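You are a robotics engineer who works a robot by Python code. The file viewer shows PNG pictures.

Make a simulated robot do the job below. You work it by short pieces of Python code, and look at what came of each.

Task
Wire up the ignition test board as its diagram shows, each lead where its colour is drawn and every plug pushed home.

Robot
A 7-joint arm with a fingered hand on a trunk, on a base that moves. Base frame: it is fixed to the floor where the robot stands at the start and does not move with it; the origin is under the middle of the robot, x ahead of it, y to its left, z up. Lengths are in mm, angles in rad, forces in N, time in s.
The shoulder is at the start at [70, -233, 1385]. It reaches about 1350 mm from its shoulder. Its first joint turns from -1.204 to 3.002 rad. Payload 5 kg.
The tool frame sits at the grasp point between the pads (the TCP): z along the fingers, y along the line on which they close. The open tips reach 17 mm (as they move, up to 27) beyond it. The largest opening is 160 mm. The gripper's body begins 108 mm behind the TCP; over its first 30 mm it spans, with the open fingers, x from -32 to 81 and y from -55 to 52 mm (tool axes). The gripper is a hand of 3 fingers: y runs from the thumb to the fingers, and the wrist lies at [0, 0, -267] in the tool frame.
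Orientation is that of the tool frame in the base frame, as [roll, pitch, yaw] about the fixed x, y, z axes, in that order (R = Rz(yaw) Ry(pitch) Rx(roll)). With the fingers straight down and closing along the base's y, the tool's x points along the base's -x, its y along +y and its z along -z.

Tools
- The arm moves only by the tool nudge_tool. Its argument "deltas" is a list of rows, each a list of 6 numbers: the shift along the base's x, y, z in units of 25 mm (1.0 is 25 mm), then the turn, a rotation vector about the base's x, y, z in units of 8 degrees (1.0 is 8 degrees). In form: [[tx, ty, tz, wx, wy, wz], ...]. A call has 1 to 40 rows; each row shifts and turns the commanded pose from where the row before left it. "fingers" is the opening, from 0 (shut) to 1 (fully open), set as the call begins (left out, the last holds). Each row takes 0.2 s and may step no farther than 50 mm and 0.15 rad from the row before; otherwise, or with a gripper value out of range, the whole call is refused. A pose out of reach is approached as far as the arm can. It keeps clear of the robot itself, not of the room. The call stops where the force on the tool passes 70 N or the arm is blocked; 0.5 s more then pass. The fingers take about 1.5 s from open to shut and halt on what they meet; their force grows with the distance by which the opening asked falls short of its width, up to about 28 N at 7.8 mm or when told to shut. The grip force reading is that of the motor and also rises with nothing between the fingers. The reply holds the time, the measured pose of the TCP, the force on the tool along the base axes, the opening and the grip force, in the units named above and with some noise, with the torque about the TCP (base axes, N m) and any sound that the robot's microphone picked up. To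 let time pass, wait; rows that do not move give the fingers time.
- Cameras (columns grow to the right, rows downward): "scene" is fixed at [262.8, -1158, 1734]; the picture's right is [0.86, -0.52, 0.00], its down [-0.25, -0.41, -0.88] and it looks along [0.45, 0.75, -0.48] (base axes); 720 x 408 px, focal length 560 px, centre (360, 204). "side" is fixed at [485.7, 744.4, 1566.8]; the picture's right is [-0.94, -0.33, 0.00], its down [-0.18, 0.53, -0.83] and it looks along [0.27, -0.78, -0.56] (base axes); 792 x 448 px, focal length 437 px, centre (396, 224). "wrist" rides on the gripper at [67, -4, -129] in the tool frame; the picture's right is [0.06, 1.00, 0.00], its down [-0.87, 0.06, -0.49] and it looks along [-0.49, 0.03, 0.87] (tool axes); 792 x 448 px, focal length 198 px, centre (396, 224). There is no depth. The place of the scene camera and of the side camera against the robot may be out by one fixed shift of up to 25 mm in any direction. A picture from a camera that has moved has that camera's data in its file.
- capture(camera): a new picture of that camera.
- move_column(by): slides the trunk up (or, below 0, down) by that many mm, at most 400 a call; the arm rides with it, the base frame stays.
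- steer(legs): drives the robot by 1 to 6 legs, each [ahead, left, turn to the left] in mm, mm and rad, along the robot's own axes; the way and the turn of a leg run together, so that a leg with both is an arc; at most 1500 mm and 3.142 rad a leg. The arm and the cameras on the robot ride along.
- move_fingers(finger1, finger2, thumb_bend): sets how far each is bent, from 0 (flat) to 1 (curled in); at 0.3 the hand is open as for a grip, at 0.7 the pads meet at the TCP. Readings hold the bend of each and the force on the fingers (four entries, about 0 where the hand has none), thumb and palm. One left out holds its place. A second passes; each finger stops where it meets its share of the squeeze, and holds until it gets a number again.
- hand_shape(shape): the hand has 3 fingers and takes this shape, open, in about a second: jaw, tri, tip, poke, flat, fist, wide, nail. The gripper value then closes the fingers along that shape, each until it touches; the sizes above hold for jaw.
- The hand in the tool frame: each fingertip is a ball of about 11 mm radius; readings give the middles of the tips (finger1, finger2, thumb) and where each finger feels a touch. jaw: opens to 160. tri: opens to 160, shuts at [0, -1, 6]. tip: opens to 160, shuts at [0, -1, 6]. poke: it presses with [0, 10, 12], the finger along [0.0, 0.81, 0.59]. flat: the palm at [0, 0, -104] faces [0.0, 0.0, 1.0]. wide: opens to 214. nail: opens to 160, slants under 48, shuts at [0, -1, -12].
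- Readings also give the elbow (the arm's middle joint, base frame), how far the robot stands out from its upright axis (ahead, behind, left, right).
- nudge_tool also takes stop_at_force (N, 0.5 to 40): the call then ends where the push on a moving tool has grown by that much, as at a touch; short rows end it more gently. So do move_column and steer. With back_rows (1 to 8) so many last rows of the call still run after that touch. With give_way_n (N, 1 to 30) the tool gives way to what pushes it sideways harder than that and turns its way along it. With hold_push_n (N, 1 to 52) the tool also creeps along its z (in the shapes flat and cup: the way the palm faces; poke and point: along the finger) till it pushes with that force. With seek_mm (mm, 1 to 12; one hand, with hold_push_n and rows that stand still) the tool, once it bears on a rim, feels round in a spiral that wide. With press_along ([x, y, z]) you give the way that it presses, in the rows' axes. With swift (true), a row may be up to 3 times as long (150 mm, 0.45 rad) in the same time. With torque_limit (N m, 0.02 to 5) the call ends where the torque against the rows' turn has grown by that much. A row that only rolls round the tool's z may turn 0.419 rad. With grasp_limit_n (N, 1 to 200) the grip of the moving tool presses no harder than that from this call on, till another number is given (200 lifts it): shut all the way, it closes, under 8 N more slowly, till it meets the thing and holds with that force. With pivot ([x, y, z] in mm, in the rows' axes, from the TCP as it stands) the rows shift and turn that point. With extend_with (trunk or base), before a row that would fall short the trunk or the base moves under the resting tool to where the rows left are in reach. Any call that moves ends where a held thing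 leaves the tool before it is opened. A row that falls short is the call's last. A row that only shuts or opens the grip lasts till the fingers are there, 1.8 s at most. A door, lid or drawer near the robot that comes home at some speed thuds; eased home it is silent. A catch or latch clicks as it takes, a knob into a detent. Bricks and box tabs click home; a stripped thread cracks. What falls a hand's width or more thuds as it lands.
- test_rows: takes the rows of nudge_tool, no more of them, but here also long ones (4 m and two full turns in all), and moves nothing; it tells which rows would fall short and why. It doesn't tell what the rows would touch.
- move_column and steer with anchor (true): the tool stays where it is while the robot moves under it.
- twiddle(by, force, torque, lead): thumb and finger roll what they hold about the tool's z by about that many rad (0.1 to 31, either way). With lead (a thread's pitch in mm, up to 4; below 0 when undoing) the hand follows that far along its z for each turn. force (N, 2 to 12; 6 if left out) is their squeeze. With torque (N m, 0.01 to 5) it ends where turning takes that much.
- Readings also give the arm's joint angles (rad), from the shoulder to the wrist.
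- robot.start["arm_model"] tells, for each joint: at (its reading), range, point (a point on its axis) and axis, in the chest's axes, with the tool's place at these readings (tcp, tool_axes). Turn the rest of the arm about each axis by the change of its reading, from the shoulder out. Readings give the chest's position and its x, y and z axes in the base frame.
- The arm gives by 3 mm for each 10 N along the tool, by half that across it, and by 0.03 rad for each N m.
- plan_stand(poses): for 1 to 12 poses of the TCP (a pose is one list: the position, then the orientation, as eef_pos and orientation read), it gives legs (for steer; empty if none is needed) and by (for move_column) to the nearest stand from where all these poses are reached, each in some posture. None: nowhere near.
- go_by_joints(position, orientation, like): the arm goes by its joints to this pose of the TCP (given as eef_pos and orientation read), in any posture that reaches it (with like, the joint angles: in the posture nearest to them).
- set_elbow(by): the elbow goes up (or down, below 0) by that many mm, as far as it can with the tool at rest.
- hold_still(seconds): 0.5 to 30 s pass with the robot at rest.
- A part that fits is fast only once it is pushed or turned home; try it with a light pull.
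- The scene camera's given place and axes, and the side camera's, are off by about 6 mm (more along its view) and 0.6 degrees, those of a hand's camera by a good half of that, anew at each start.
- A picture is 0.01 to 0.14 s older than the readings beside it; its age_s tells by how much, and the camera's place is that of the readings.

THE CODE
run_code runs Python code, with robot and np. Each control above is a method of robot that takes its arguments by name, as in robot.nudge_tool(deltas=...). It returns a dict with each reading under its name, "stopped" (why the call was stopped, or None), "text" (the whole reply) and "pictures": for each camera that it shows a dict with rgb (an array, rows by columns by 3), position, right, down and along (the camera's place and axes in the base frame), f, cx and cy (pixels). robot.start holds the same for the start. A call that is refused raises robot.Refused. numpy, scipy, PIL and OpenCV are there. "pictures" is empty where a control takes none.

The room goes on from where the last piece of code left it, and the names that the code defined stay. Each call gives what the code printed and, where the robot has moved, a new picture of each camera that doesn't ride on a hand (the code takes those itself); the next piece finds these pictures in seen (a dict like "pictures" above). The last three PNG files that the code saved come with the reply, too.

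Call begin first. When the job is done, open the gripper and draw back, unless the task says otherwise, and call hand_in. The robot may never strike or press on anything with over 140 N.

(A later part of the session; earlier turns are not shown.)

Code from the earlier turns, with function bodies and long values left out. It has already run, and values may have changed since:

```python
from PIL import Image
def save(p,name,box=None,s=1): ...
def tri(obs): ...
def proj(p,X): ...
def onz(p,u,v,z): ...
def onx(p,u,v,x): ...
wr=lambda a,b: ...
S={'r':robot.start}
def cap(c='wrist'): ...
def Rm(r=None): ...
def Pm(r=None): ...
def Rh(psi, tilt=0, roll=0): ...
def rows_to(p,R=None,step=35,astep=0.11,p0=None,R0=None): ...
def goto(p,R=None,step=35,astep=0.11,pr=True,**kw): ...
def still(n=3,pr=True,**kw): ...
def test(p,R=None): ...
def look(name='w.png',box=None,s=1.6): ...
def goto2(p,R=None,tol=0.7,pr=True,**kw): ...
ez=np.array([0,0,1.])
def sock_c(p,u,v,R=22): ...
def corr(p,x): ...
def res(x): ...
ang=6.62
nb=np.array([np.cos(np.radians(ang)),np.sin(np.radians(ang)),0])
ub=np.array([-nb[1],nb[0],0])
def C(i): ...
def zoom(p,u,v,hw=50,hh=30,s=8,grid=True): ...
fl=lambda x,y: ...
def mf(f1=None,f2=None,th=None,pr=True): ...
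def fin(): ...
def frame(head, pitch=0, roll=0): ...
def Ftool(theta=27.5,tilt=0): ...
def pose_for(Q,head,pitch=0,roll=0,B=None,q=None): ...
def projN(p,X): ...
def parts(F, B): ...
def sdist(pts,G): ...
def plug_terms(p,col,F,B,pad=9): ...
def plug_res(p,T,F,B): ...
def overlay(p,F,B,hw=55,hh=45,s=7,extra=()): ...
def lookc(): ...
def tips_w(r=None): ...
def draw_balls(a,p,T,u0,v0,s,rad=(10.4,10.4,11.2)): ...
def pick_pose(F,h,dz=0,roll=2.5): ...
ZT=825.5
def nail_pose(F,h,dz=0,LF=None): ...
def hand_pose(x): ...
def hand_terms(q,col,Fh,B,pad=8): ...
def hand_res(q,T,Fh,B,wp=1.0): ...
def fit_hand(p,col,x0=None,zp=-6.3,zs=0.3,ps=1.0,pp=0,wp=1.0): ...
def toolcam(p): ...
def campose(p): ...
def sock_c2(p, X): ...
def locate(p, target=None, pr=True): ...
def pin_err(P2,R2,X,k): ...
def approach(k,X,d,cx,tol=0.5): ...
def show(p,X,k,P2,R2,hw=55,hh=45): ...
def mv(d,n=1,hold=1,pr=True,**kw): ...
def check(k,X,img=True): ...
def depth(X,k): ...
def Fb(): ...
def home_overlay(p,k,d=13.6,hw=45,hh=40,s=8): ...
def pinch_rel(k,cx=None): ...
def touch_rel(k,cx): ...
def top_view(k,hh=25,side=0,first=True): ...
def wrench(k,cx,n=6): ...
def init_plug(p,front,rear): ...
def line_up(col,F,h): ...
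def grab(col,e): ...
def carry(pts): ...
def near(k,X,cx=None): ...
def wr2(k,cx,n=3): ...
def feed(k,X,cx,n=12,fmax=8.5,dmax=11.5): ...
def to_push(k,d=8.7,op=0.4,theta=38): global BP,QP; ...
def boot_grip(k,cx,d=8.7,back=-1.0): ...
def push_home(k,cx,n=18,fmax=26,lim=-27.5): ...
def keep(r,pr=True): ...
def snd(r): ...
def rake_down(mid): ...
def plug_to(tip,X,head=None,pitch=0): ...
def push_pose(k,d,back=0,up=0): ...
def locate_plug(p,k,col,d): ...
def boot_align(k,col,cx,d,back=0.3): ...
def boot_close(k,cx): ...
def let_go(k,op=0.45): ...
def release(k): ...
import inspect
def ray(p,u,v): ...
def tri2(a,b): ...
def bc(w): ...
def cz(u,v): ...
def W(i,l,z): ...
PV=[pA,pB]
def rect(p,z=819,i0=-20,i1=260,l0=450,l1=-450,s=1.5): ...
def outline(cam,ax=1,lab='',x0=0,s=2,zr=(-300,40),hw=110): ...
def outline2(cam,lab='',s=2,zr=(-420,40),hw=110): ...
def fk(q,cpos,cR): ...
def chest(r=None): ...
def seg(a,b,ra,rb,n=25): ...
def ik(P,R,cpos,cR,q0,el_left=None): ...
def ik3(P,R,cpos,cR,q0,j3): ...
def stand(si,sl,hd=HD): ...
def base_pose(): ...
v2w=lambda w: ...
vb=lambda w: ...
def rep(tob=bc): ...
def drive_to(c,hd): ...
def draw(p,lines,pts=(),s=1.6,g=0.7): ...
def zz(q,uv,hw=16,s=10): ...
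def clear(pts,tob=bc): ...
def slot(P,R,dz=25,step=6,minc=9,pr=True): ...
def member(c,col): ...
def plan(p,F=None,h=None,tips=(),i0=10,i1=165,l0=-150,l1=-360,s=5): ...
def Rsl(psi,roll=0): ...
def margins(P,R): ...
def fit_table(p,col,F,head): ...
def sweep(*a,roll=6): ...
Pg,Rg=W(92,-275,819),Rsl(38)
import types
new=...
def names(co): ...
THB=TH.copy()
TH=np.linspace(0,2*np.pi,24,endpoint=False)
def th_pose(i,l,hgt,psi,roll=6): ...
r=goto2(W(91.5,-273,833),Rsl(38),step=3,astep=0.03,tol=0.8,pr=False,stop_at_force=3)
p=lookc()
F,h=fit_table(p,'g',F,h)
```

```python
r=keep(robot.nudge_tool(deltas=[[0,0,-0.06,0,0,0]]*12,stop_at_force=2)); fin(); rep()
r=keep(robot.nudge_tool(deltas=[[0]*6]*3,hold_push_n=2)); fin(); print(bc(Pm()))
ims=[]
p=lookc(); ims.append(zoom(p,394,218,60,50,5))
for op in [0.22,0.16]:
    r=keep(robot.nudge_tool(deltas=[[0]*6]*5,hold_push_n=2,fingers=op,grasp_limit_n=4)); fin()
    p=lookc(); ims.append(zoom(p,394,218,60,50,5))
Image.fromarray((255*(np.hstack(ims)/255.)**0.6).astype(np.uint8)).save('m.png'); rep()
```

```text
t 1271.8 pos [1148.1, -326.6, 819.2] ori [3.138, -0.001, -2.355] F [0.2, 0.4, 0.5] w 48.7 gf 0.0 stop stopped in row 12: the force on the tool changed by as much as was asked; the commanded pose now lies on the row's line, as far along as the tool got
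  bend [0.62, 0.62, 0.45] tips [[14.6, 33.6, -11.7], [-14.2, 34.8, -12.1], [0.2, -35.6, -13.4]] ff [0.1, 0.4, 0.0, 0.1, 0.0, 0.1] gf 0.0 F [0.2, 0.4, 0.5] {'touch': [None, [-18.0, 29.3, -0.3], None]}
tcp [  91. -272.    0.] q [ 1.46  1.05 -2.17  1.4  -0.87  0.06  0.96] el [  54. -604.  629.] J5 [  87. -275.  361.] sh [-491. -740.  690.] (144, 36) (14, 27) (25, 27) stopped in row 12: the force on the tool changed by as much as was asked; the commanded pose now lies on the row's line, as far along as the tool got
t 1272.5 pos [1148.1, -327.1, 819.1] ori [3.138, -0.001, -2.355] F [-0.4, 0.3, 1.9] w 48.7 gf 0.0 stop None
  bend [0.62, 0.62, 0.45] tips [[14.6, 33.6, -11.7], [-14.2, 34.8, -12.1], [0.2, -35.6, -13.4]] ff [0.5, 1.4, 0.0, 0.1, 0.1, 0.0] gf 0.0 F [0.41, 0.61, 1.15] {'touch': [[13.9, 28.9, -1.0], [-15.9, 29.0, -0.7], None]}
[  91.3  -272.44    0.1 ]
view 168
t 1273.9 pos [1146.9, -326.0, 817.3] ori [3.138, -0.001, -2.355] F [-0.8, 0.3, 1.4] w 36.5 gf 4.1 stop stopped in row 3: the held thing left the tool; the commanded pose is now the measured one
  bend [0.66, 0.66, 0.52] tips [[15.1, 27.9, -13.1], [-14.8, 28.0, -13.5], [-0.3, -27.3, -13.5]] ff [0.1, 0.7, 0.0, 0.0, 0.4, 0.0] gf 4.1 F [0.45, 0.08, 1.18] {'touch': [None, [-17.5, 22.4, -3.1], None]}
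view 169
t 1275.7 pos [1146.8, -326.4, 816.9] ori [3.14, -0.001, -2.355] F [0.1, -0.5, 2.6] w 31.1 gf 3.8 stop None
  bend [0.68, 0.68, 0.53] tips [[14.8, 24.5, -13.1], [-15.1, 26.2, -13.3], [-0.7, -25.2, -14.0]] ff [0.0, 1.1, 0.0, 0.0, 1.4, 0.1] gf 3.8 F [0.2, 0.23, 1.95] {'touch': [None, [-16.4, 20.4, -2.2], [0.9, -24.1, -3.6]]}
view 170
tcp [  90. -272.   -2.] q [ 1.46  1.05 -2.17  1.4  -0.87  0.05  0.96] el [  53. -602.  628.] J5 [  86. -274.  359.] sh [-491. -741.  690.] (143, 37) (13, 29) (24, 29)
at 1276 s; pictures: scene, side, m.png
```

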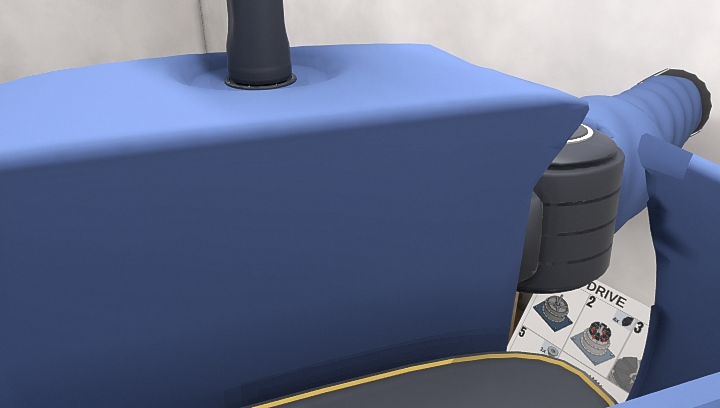

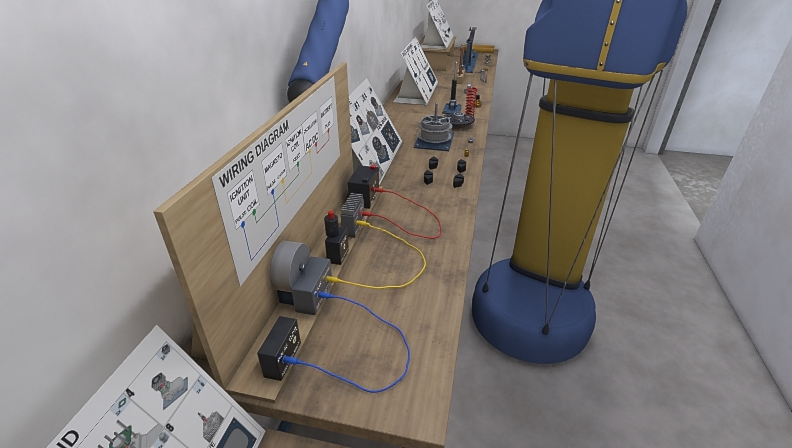

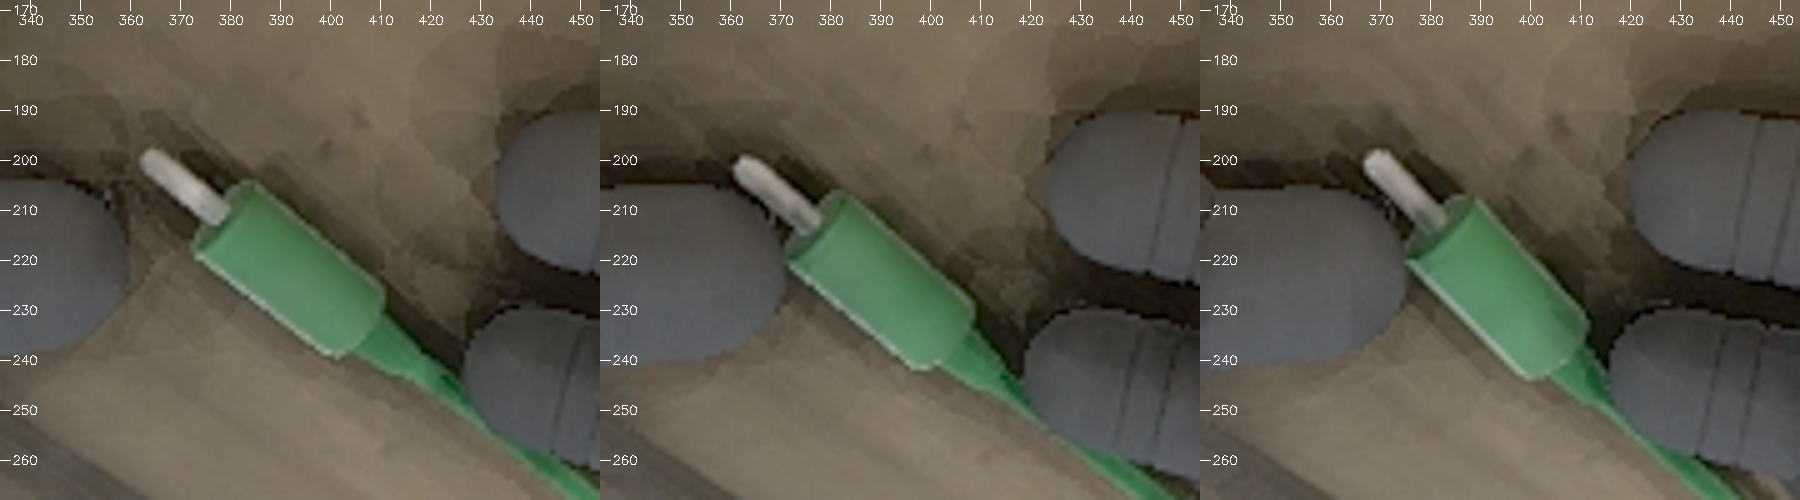

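```python
ims=[]
for op in [0.13,0.09,0.05]:
    r=keep(robot.nudge_tool(deltas=[[0]*6]*4,hold_push_n=1.5,fingers=op,grasp_limit_n=5)); fin()
    p=lookc(); ims.append(zoom(p,394,222,55,50,5))
Image.fromarray((255*(np.hstack(ims)/255.)**0.6).astype(np.uint8)).save('m.png'); rep()
```

```text
t 1277.1 pos [1147.4, -327.5, 818.0] ori [3.14, -0.001, -2.355] F [0.3, 0.1, 2.3] w 27.7 gf 5.0 stop None
  bend [0.7, 0.69, 0.55] tips [[15.3, 22.8, -13.4], [-15.2, 24.2, -13.4], [0.1, -23.1, -14.8]] ff [0.3, 0.6, 0.1, 0.0, 1.5, 0.0] gf 5.0 F [0.1, -0.45, 1.76] {'touch': [None, [-15.0, 22.2, -4.2], [-0.5, -22.0, -4.5]]}
view 171
t 1278.4 pos [1147.0, -327.2, 818.5] ori [3.138, -0.001, -2.355] F [-1.0, 0.2, 3.0] w 22.9 gf 5.5 stop None
  bend [0.7, 0.7, 0.56] tips [[15.0, 20.7, -13.0], [-14.5, 22.1, -12.3], [0.2, -20.9, -15.0]] ff [1.2, 1.4, 0.0, 0.0, 0.4, 0.0] gf 5.5 F [0.11, -0.27, 1.63] {'touch': [[15.1, 20.0, -1.7], [-16.7, 17.5, -5.1], [3.2, -11.1, -11.1]]}
view 172
t 1279.5 pos [1147.6, -327.6, 818.4] ori [3.138, -0.001, -2.355] F [0.4, 0.1, 2.5] w 19.1 gf 3.2 stop None
  bend [0.71, 0.71, 0.57] tips [[15.2, 18.6, -13.0], [-15.0, 20.0, -13.9], [-0.5, -18.9, -13.5]] ff [0.0, 1.6, 0.0, 0.0, 1.3, 0.1] gf 3.2 F [-0.54, 0.43, 2.07] {'touch': [None, [-14.0, 15.9, -6.1], [2.7, -14.8, -5.7]]}
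view 173
tcp [  91. -273.   -1.] q [ 1.46  1.05 -2.17  1.39 -0.87  0.05  0.96] el [  53. -603.  629.] J5 [  86. -275.  360.] sh [-491. -741.  690.] (144, 38) (13, 28) (24, 28)
at 1280 s; pictures: scene, side, m.png
```

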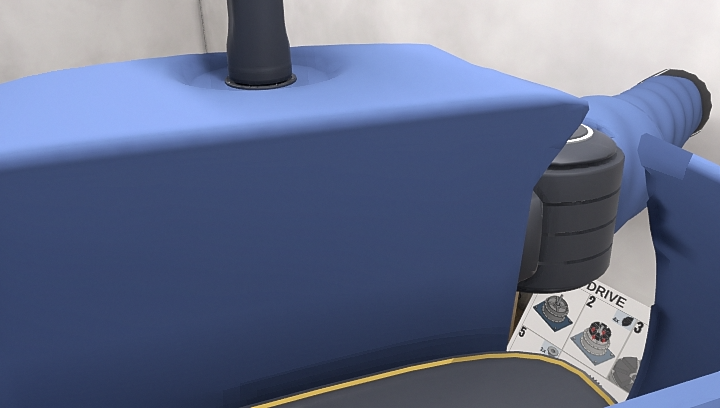

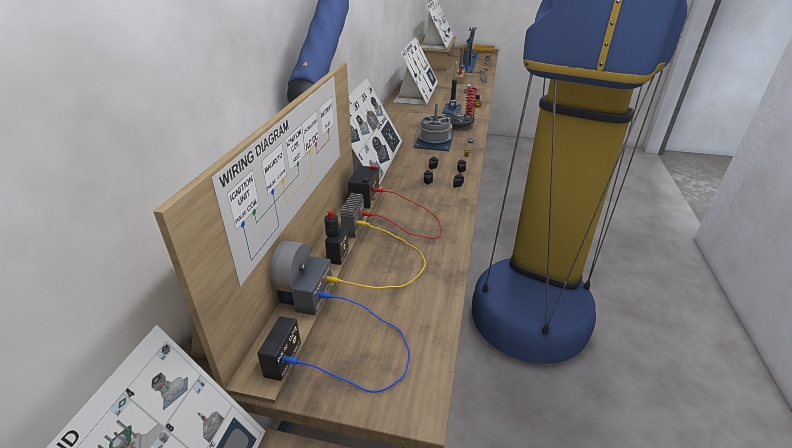

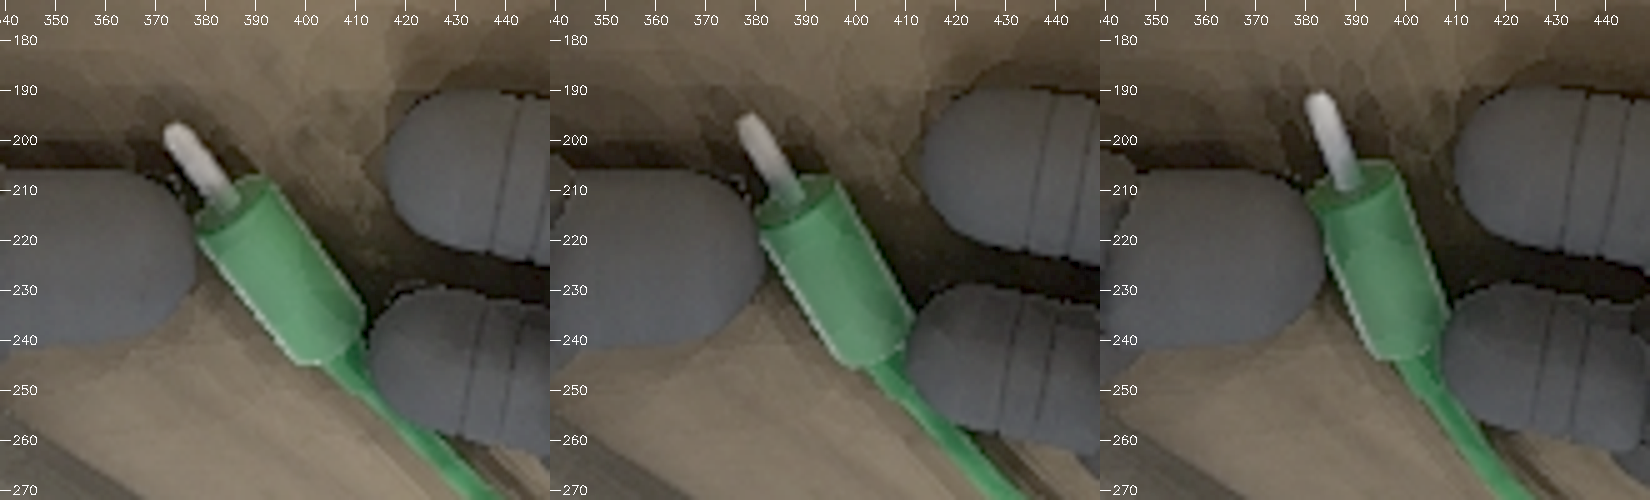

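```python
ims=[]
r=keep(robot.nudge_tool(deltas=[[0]*6]*7,hold_push_n=2,fingers=0,grasp_limit_n=6)); fin()
p=lookc(); ims.append(zoom(p,394,222,55,50,5))
r=keep(robot.nudge_tool(deltas=[list(nb*1.0/25+ez*4/25)+[0,0,0]]*3+[[0]*6]*2)); fin()
p=lookc(); ims.append(zoom(p,394,222,55,50,5))
r=still(5,fingers=0,grasp_limit_n=11); fin()
p=lookc(); ims.append(zoom(p,394,222,55,50,5))
Image.fromarray((255*(np.hstack(ims)/255.)**0.6).astype(np.uint8)).save('m.png'); rep()
Image.fromarray(draw(p,[])).save('w.png')
```

```text
t 1281.4 pos [1147.4, -327.6, 818.5] ori [3.138, -0.001, -2.355] F [-0.1, 0.7, 3.0] w 14.8 gf 6.1 stop None
  bend [0.72, 0.72, 0.58] tips [[14.8, 17.2, -13.8], [-14.5, 17.9, -13.0], [-0.2, -17.3, -13.8]] ff [0.0, 2.7, 0.1, 0.0, 1.6, 0.0] gf 6.1 F [-0.03, 0.16, 2.08] {'touch': [None, [-14.6, 14.7, -5.9], [0.7, -12.4, -7.5]]}
view 174
t 1282.7 pos [1151.1, -326.7, 829.6] ori [3.14, -0.001, -2.355] F [-0.2, 0.7, -0.3] w 11.0 gf 3.3 stop None
  bend [0.73, 0.72, 0.59] tips [[15.1, 15.0, -12.7], [-15.0, 15.8, -11.9], [0.3, -15.2, -14.2]] ff [0.1, 0.4, 0.0, 0.0, 0.5, 0.1] gf 3.3 F [0.13, -0.1, -0.13] {'touch': [None, [-12.5, 8.1, -9.1], [1.4, -5.6, -8.2]]}
view 175
t 1284.0 pos [1151.0, -326.7, 829.6] ori [3.138, -0.001, -2.355] F [-0.1, -0.5, -0.4] w 7.8 gf 7.8 stop None
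  bend [0.73, 0.73, 0.6] tips [[15.3, 13.3, -11.5], [-15.4, 14.5, -11.5], [-0.4, -15.0, -13.2]] ff [1.8, 2.6, 0.0, 0.1, 4.2, 0.0] gf 7.8 F [-0.19, -0.19, -0.01] {'touch': [[13.0, 5.5, -8.8], [-12.2, 6.7, -9.3], [1.1, -7.1, -9.6]]}
view 176
tcp [  94. -272.   11.] q [ 1.47  1.06 -2.16  1.4  -0.89  0.05  0.95] el [  56. -608.  634.] J5 [  90. -274.  371.] sh [-491. -740.  690.] (149, 35) (18, 24) (28, 24)
at 1284 s; pictures: scene, side, m.png, w.png
```

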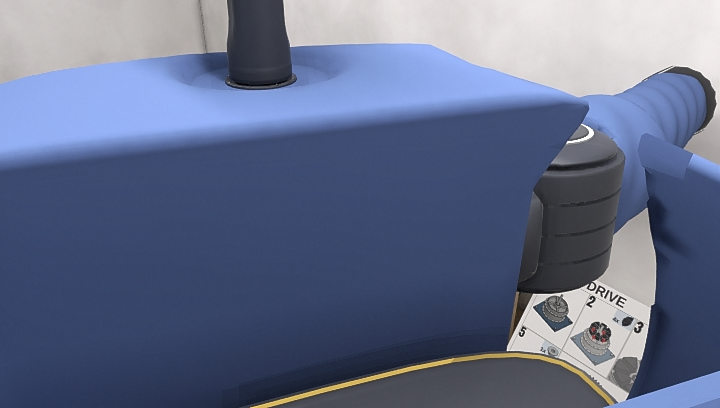

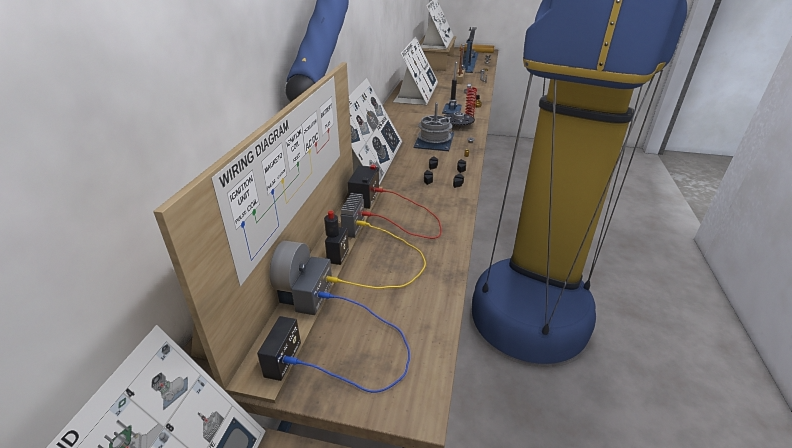

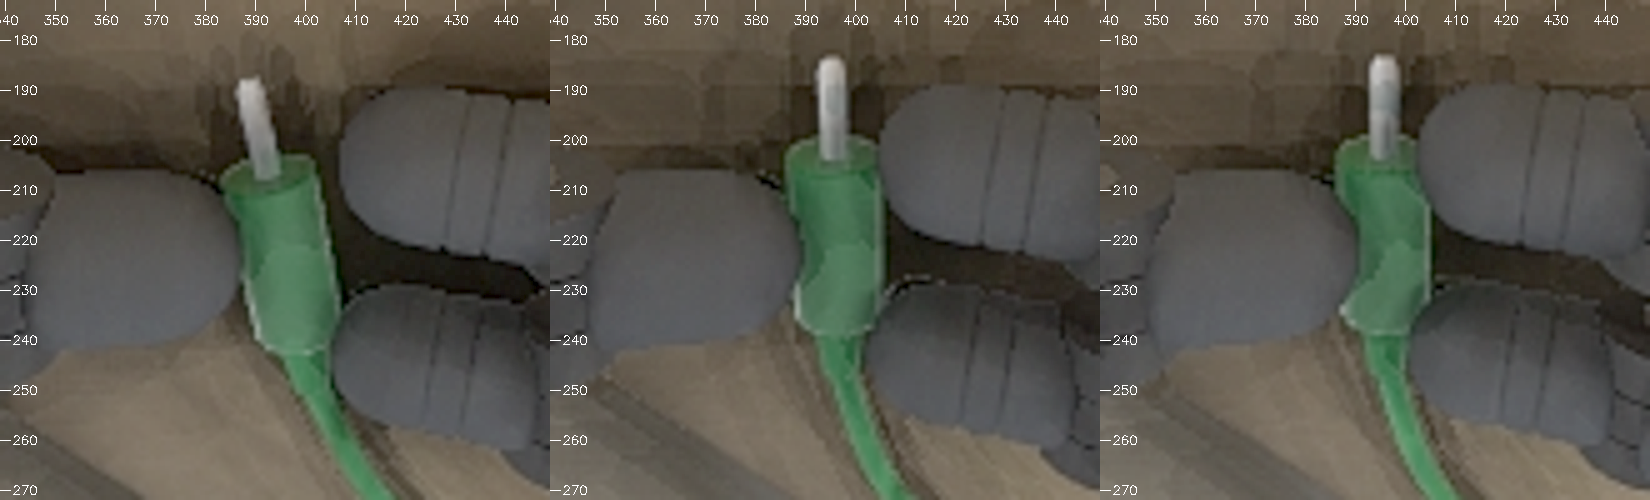

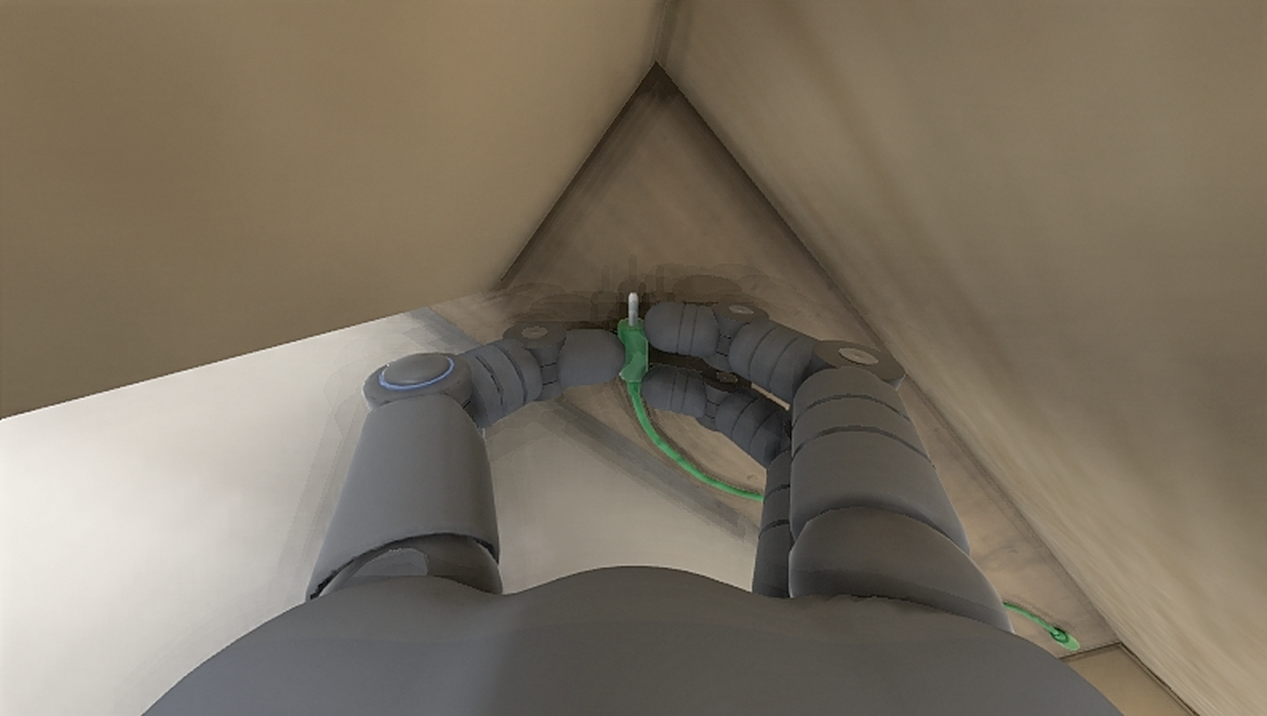

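```python
Rs=Rsl(30)
r=goto(W(99.5,-258,850),Rs,step=4,astep=0.03,pr=False,stop_at_force=3); print(r['stopped']); rep(); print(margins(Pm(),Rm())); fin()
ok=slot(W(100,-245,1050),Rs,dz=25); fin()
p=lookc(); Image.fromarray(draw(p,[])).save('w.png')
```

```text
None
tcp [  99. -257.   31.] q [ 1.48  1.06 -2.12  1.39 -0.95  0.06  1.08] el [  55. -603.  637.] J5 [  95. -257.  392.] sh [-491. -740.  690.] (153, 35) (25, 20) (33, 20) 
(np.float64(11.7), np.float64(8.6))
  bend [0.73, 0.73, 0.6] tips [[15.3, 13.3, -11.5], [-15.4, 14.5, -11.5], [0.8, -14.9, -14.3]] ff [2.1, 2.6, 0.0, 0.0, 4.5, 0.0] gf 7.5 F [0.2, -1.2, 0.3] {'touch': [[13.2, 6.0, -8.5], [-12.5, 7.0, -9.3], [0.7, -6.0, -9.4]]}
tcp [ 101. -258.   53.] q [ 1.51  1.08 -2.1   1.42 -0.98  0.05  1.09] el [  59. -615.  646.] J5 [  95. -260.  414.] sh [-491. -741.  690.] (162, 32) (30, 20) (33, 20) 
tcp [  98. -253.   76.] q [ 1.59  1.09 -2.15  1.45 -1.01  0.06  1.11] el [  60. -616.  659.] J5 [  90. -254.  437.] sh [-490. -742.  679.] (175, 31) (30, 25) (30, 25) 
tcp [  99. -253.   98.] q [ 1.62  1.1  -2.14  1.47 -1.04  0.06  1.1 ] el [  62. -625.  667.] J5 [  91. -255.  458.] sh [-490. -742.  679.] (183, 29) (39, 23) (34, 23) 
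tcp [ 101. -250.  118.] q [ 1.64  1.11 -2.12  1.48 -1.08  0.07  1.1 ] el [  63. -631.  673.] J5 [  95. -253.  478.] sh [-490. -742.  679.] (189, 27) (53, 20) (41, 20) 
tcp [ 100. -250.  142.] q [ 1.65  1.13 -2.09  1.49 -1.12  0.06  1.1 ] el [  65. -638.  684.] J5 [  94. -253.  503.] sh [-491. -741.  690.] (201, 25) (69, 20) (43, 20) 
tcp [  98. -250.  166.] q [ 1.67  1.13 -2.08  1.5  -1.16  0.07  1.1 ] el [  64. -639.  694.] J5 [  92. -248.  527.] sh [-491. -741.  690.] (210, 26) (87, 23) (44, 23) 
tcp [ 101. -247.  185.] q [ 1.7   1.14 -2.07  1.51 -1.19  0.07  1.09] el [  66. -646.  699.] J5 [  95. -249.  546.] sh [-491. -741.  690.] (215, 25) (104, 19) (53, 19) 
tcp [ 101. -246.  209.] q [ 1.72  1.15 -2.05  1.53 -1.23  0.06  1.1 ] el [  67. -651.  707.] J5 [  92. -248.  570.] sh [-491. -741.  690.] (223, 24) (124, 22) (62, 22) 
tcp [  99. -245.  232.] q [ 1.79  1.15 -2.09  1.54 -1.26  0.09  1.11] el [  67. -652.  717.] J5 [  90. -246.  592.] sh [-490. -741.  685.] (234, 24) (143, 24) (76, 23) 
  bend [0.74, 0.73, 0.6] tips [[15.1, 12.2, -12.3], [-14.9, 13.9, -11.8], [0.1, -15.2, -12.5]] ff [2.8, 3.4, 0.1, 0.0, 6.1, 0.0] gf 8.3 F [-0.7, 0.1, 0.0] {'touch': [[12.9, 5.1, -8.6], [-11.7, 5.8, -7.6], [0.9, -5.8, -7.8]]}
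view 177
at 1299 s; pictures: scene, side, w.png
```

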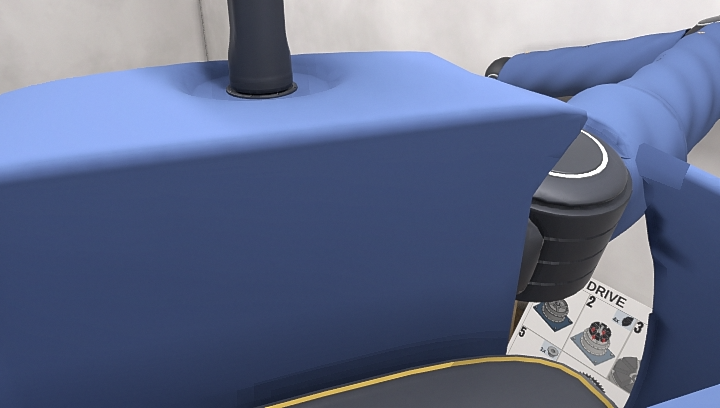

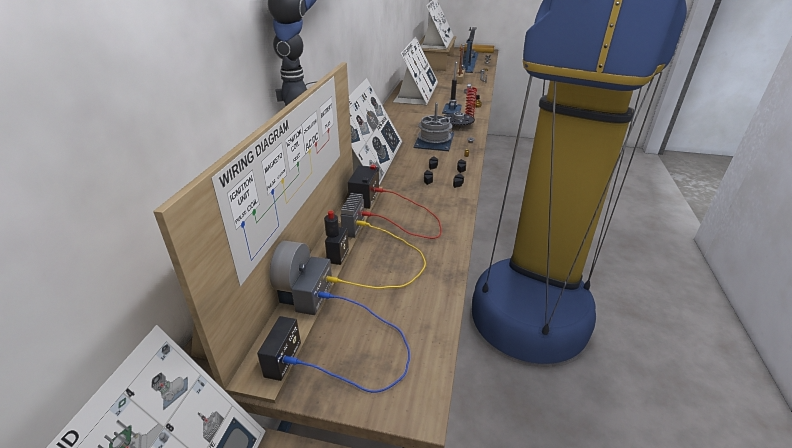

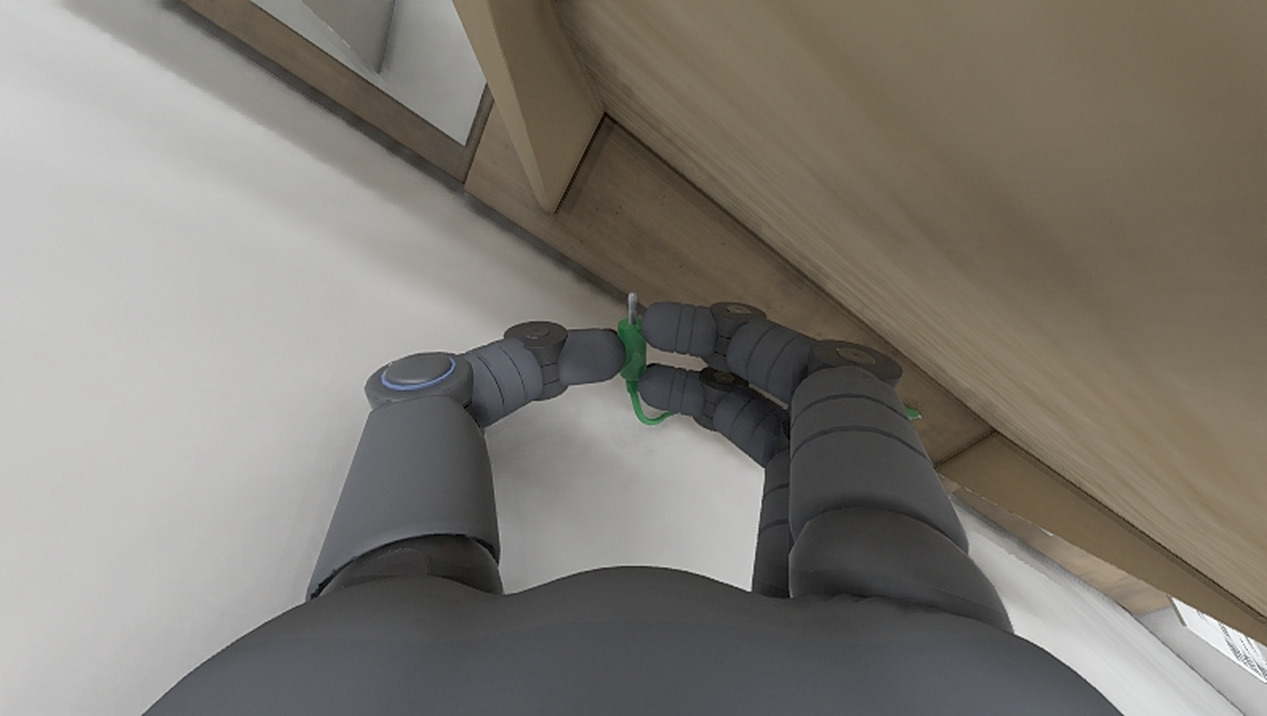

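```python
ok=slot(W(100,-240,1150),Rs,dz=34,step=7) and slot(W(90,-235,1270),Rs,dz=40,step=8); fin()
if ok:
    r=goto(W(50,-200,1340),Rh(ang+30,8),step=10,astep=0.04,pr=False,stop_at_force=4); rep(); fin()
p=lookc(); Image.fromarray(draw(p,[])).save('w.png')
```

```text
tcp [  98. -243.  265.] q [ 1.83  1.16 -2.06  1.55 -1.32  0.1   1.11] el [  66. -656.  727.] J5 [  88. -243.  625.] sh [-490. -741.  685.] (243, 24) (173, 26) (101, 23) 
tcp [ 101. -242.  297.] q [ 1.86  1.17 -2.04  1.56 -1.37  0.11  1.1 ] el [  67. -665.  734.] J5 [  90. -246.  658.] sh [-490. -741.  685.] (250, 23) (205, 24) (130, 21) 
tcp [ 100. -240.  331.] q [ 1.95  1.15 -2.1   1.57 -1.39  0.14  1.11] el [  65. -662.  759.] J5 [  85. -242.  691.] sh [-490. -741.  687.] (275, 26) (236, 29) (159, 22) 
tcp [  97. -238.  362.] q [ 2.02  1.14 -2.13  1.57 -1.42  0.17  1.12] el [  61. -662.  776.] J5 [  79. -240.  721.] sh [-490. -741.  687.] (291, 30) (264, 35) (186, 26) 
tcp [  96. -238.  390.] q [ 2.09  1.13 -2.18  1.57 -1.44  0.21  1.12] el [  58. -665.  794.] J5 [  78. -242.  749.] sh [-491. -741.  686.] (308, 32) (291, 37) (213, 24) 
tcp [  93. -238.  420.] q [ 2.18  1.11 -2.25  1.59 -1.45  0.25  1.13] el [  54. -666.  816.] J5 [  68. -242.  778.] sh [-491. -740.  683.] (330, 37) (318, 46) (240, 30) 
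tcp [  88. -234.  452.] q [ 2.24  1.08 -2.28  1.57 -1.48  0.29  1.12] el [  46. -661.  837.] J5 [  61. -236.  809.] sh [-491. -740.  683.] (350, 45) (347, 53) (270, 33) 
  bend [0.73, 0.73, 0.6] tips [[14.2, 13.1, -12.8], [-14.9, 13.9, -11.8], [-0.6, -14.2, -13.2]] ff [4.6, 5.0, 0.0, 0.0, 8.7, 0.0] gf 11.2 F [0.3, 0.0, -0.2] {'touch': [[13.3, 5.3, -8.3], [-12.3, 6.5, -6.7], [1.2, -4.9, -8.0]]}
tcp [  51. -199.  520.] q [ 2.33  1.02 -2.27  1.68 -1.48  0.22  1.26] el [  32. -651.  879.] J5 [ -13. -228.  873.] sh [-492. -740.  684.] (392, 59) (402, 69) (327, 103) 
  bend [0.73, 0.73, 0.6] tips [[14.2, 13.1, -12.8], [-14.9, 13.9, -11.8], [-0.6, -14.2, -13.2]] ff [4.9, 4.1, 0.0, 0.1, 8.0, 0.0] gf 11.5 F [0.0, 0.5, -0.4] {'touch': [[11.9, 6.5, -7.7], [-12.0, 6.8, -7.4], [1.0, -4.9, -8.0]]}
view 178
at 1315 s; pictures: scene, side, w.png
```

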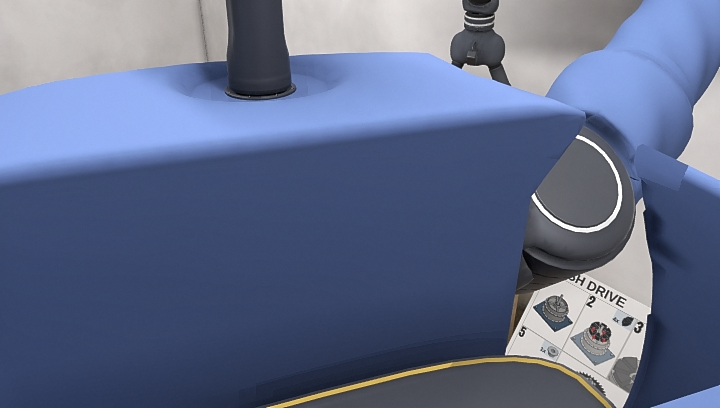

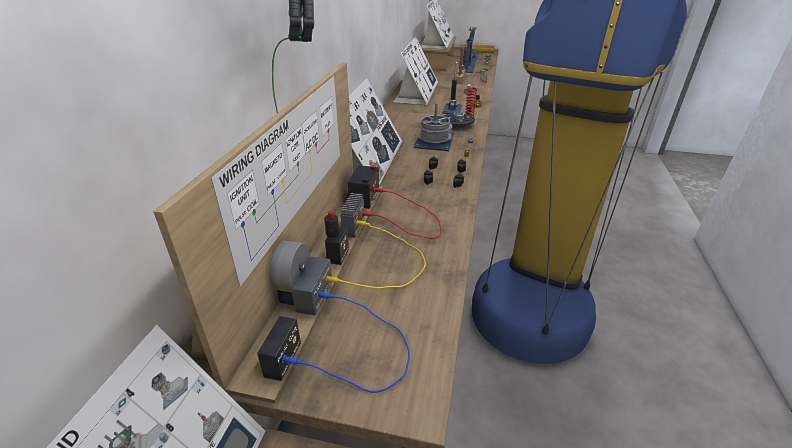

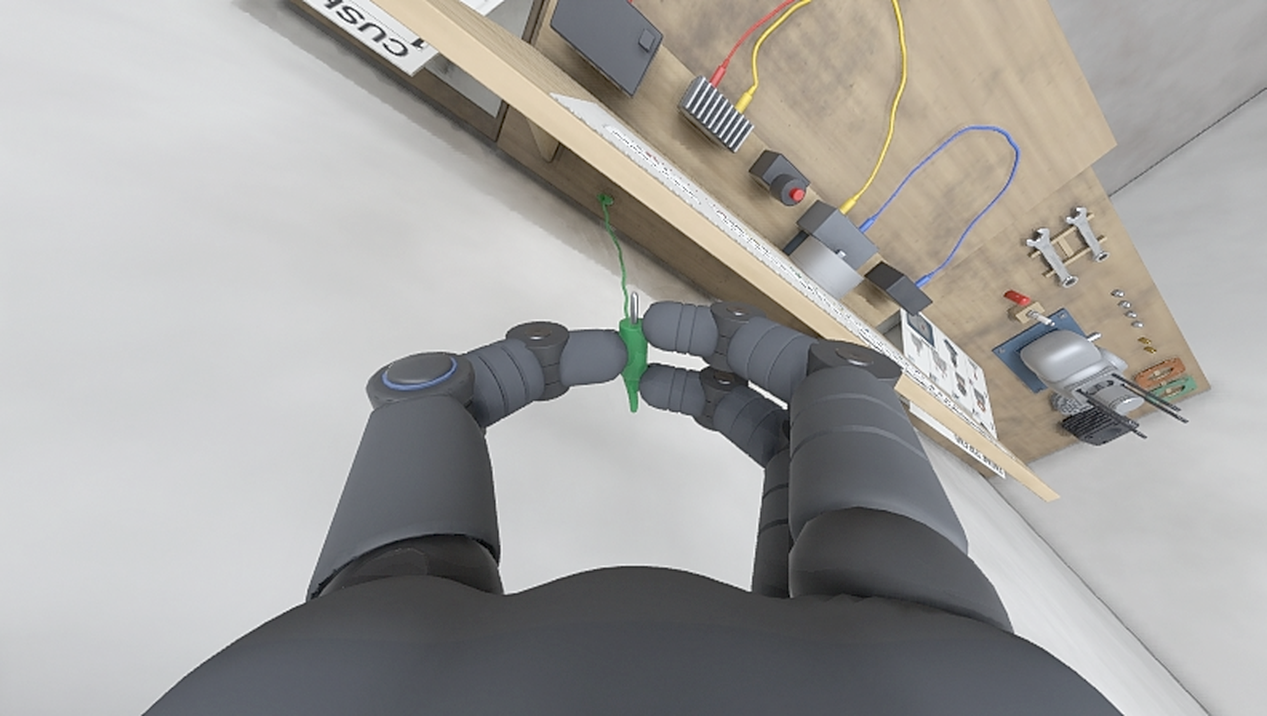

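```python
for P_,R_ in [(W(30,-180,1450),Rh(ang+30,25)),(W(20,-130,1650),Rh(ang+30,48)),(W(20,-90,1850),Rh(ang+30,63))]:
    r=goto(P_,R_,step=12,astep=0.04,pr=False); rep(); fin()
    if r['stopped']: break
keep(robot.hold_still(seconds=2),False)
p=lookc(); Image.fromarray(draw(p,[])).save('w.png')
save(cap('side'),'m.png',(200,0,480,200),4)
```

```text
tcp [  29. -181.  632.] q [ 2.54  0.96 -2.33  1.83 -1.47  0.07  1.42] el [   2. -674.  947.] J5 [-107. -262.  956.] sh [-492. -741.  686.] (459, 88) (469, 98) (422, 189) 
  bend [0.73, 0.73, 0.6] tips [[14.2, 13.1, -12.8], [-14.9, 13.9, -11.8], [-0.6, -14.2, -13.2]] ff [4.9, 4.1, 0.0, 0.0, 8.1, 0.0] gf 11.1 F [0.2, -0.5, -0.1] {'touch': [[11.3, 6.1, -6.5], [-11.8, 6.6, -7.7], [1.9, -4.9, -7.8]]}
tcp [  23. -130.  830.] q [ 2.71  0.78 -2.36  1.8  -1.47 -0.11  1.47] el [ -69. -665. 1052.] J5 [-203. -262. 1078.] sh [-493. -742.  687.] (568, 160) (578, 170) (569, 271) 
  bend [0.73, 0.73, 0.6] tips [[14.2, 13.1, -12.8], [-14.9, 13.9, -11.8], [-0.6, -14.2, -13.2]] ff [4.7, 4.5, 0.0, 0.1, 8.2, 0.0] gf 10.9 F [-0.2, 0.9, 0.4] {'touch': [[12.3, 5.1, -7.0], [-12.2, 5.5, -7.8], [0.4, -5.3, -7.9]]}
tcp [  19.  -89. 1034.] q [ 2.79  0.61 -2.34  1.57 -1.45 -0.18  1.32] el [-145. -651. 1119.] J5 [-250. -249. 1211.] sh [-492. -741.  684.] (646, 235) (656, 245) (721, 309) 
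  bend [0.73, 0.73, 0.6] tips [[14.2, 13.1, -12.8], [-14.9, 13.9, -11.8], [-0.6, -14.2, -13.2]] ff [4.9, 4.5, 0.1, 0.0, 8.4, 0.1] gf 11.3 F [-0.1, -0.4, -0.3] {'touch': [[11.2, 5.2, -8.0], [-12.1, 5.5, -7.1], [0.6, -5.3, -7.8]]}
view 179
at 1331 s; pictures: scene, side, w.png, m.png
```

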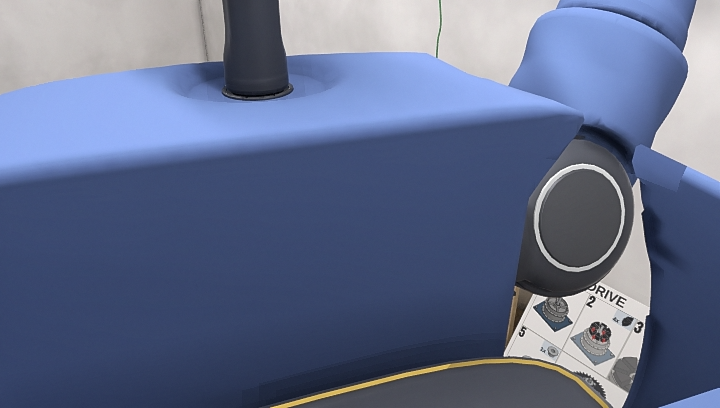

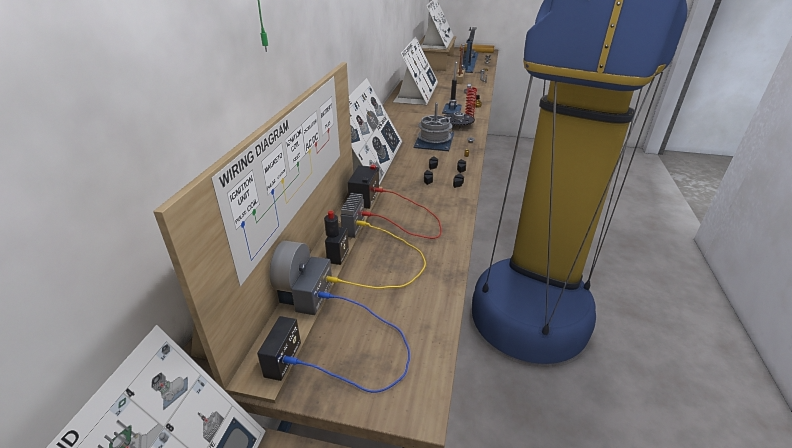

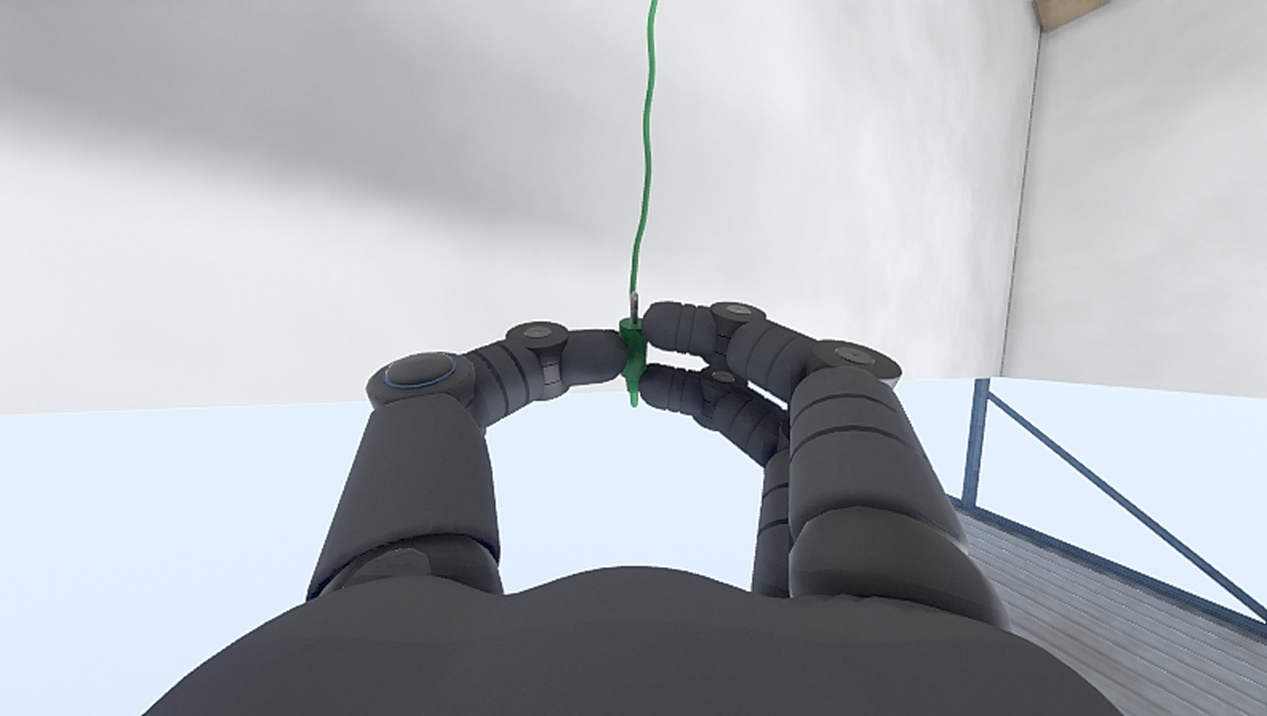

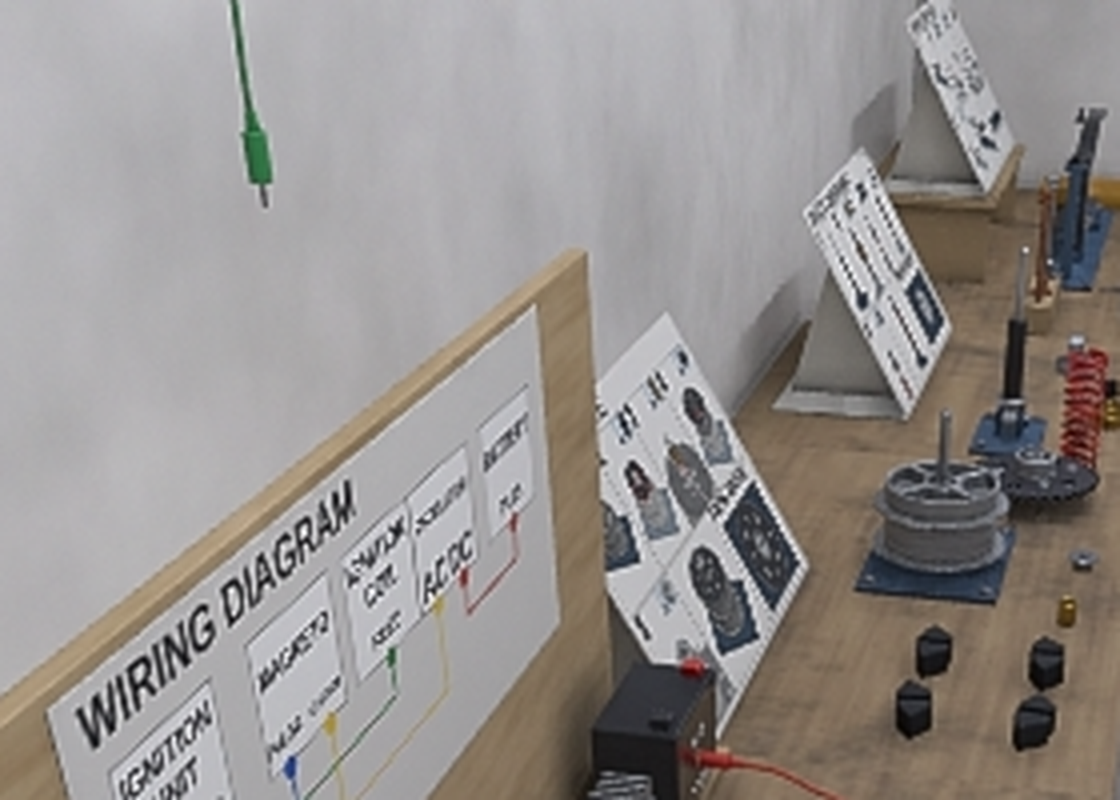

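```python
sd=seen['side']; o,d=ray(sd,266,52); t=(-60-bc(o)[1])/(d@ub); print('lower pin',bc(o+t*d),(o+t*d)[2])
goto(W(-250,-80,1850),Rh(ang+30,63),step=10,pr=False); rep()
goto(W(-260,-80,1680),Rh(ang+30,45),step=12,astep=0.04,pr=False); rep(); fin()
c0,R0_=base_pose(); d=R0_.T@(-nb*265); r=keep(robot.steer(legs=[[float(d[0]),float(d[1]),0]]))
c0,R0_=base_pose(); d=R0_.T@(-c0); r=keep(robot.steer(legs=[[float(d[0]),float(d[1]),0]])); print(r['robot x, y, heading']); fin()
```

```text
lower pin [ 57.03 -60.   517.31] 1336.3061378806494
tcp [-249.  -81. 1032.] q [ 2.91  0.24 -2.35  1.74 -1.47  0.12  1.71] el [-343. -626. 1213.] J5 [-532. -245. 1184.] sh [-496. -740.  685.] (796, 433) (806, 443) (825, 577) 
tcp [-261.  -79.  861.] q [ 2.77  0.33 -2.31  1.85 -1.42  0.26  1.85] el [-276. -578. 1177.] J5 [-492. -220. 1096.] sh [-496. -741.  685.] (738, 366) (748, 376) (722, 547) 
  bend [0.73, 0.73, 0.6] tips [[14.2, 13.1, -12.8], [-14.9, 13.9, -11.8], [-0.6, -14.2, -13.2]] ff [4.4, 5.5, 0.0, 0.1, 9.0, 0.1] gf 11.2 F [-0.7, 0.2, 0.4] {'touch': [[11.6, 6.9, -7.0], [-11.7, 5.9, -5.7], [0.9, -5.3, -8.1]]}
t 1342.4 pos [513.9, -203.8, 1681.0] ori [-3.138, 0.789, -2.498] F [0.7, -0.6, 0.0] w 5.2 gf 11.0 stop None
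t 1349.1 pos [404.0, 716.5, 1679.9] ori [-3.138, 0.787, -2.498] F [0.2, 0.7, -0.5] w 5.2 gf 10.9 stop None
[5.1, 6.7, 1.368]
  bend [0.73, 0.73, 0.6] tips [[14.2, 13.1, -12.8], [-14.9, 13.9, -11.8], [-0.6, -14.2, -13.2]] ff [4.3, 5.6, 0.1, 0.0, 8.9, 0.1] gf 10.9 F [0.2, 0.7, -0.5] {'touch': [[12.3, 5.7, -7.2], [-12.6, 6.4, -6.3], [1.0, -4.7, -8.8]]}
at 1349 s; pictures: scene, side
```

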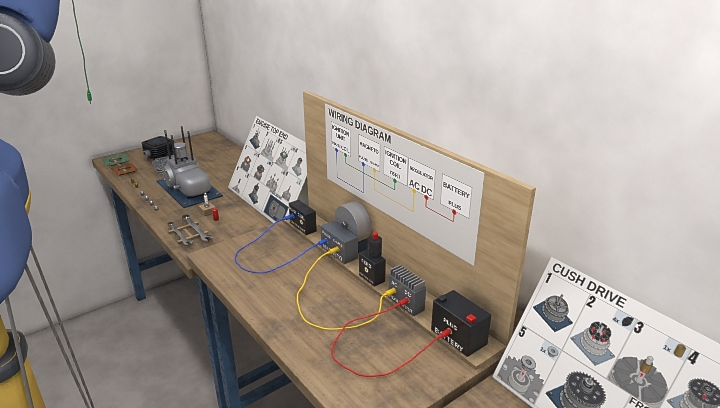

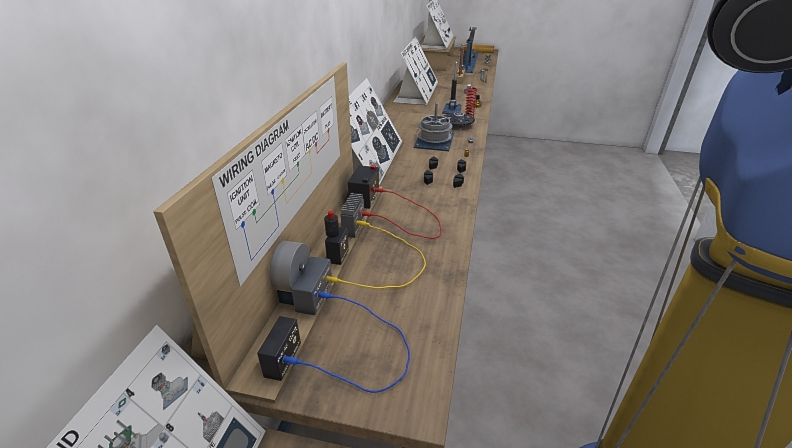

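```python
r=keep(robot.steer(legs=[[0,0,-0.45],[0,0,-0.45],[0,0,-0.463]])); print(r['robot x, y, heading']); rep(); fin()
keep(robot.hold_still(seconds=2),False)
a=rect(PV[0],i0=-460,i1=-60,l0=470,l1=-450,s=1.5); b=rect(cap('side'),i0=-460,i1=-60,l0=470,l1=-450,s=1.5)
Image.fromarray(np.vstack([a,b])).save('m.png')
```

```text
t 1356.4 pos [773.8, -244.5, 1681.5] ori [3.14, 0.785, 2.412] F [-0.8, -0.8, 0.8] w 5.1 gf 11.2 stop None
[6.9, 9.7, -0.003]
tcp [-271. -147.  862.] q [ 2.77  0.33 -2.31  1.85 -1.42  0.26  1.84] el [-763. -234. 1177.] J5 [-456.   50. 1098.] sh [-966.  -49.  685.] (1007, 854) (773, 571) (708, 519) 
  bend [0.73, 0.73, 0.61] tips [[14.2, 13.1, -12.8], [-14.9, 13.9, -11.8], [-0.6, -14.2, -13.2]] ff [4.4, 4.4, 0.0, 0.1, 8.0, 0.0] gf 11.2 F [-0.8, -0.8, 0.8] {'touch': [[12.1, 5.8, -7.1], [-12.8, 6.1, -5.9], [2.5, -5.3, -6.9]]}
at 1359 s; pictures: scene, side, m.png
```

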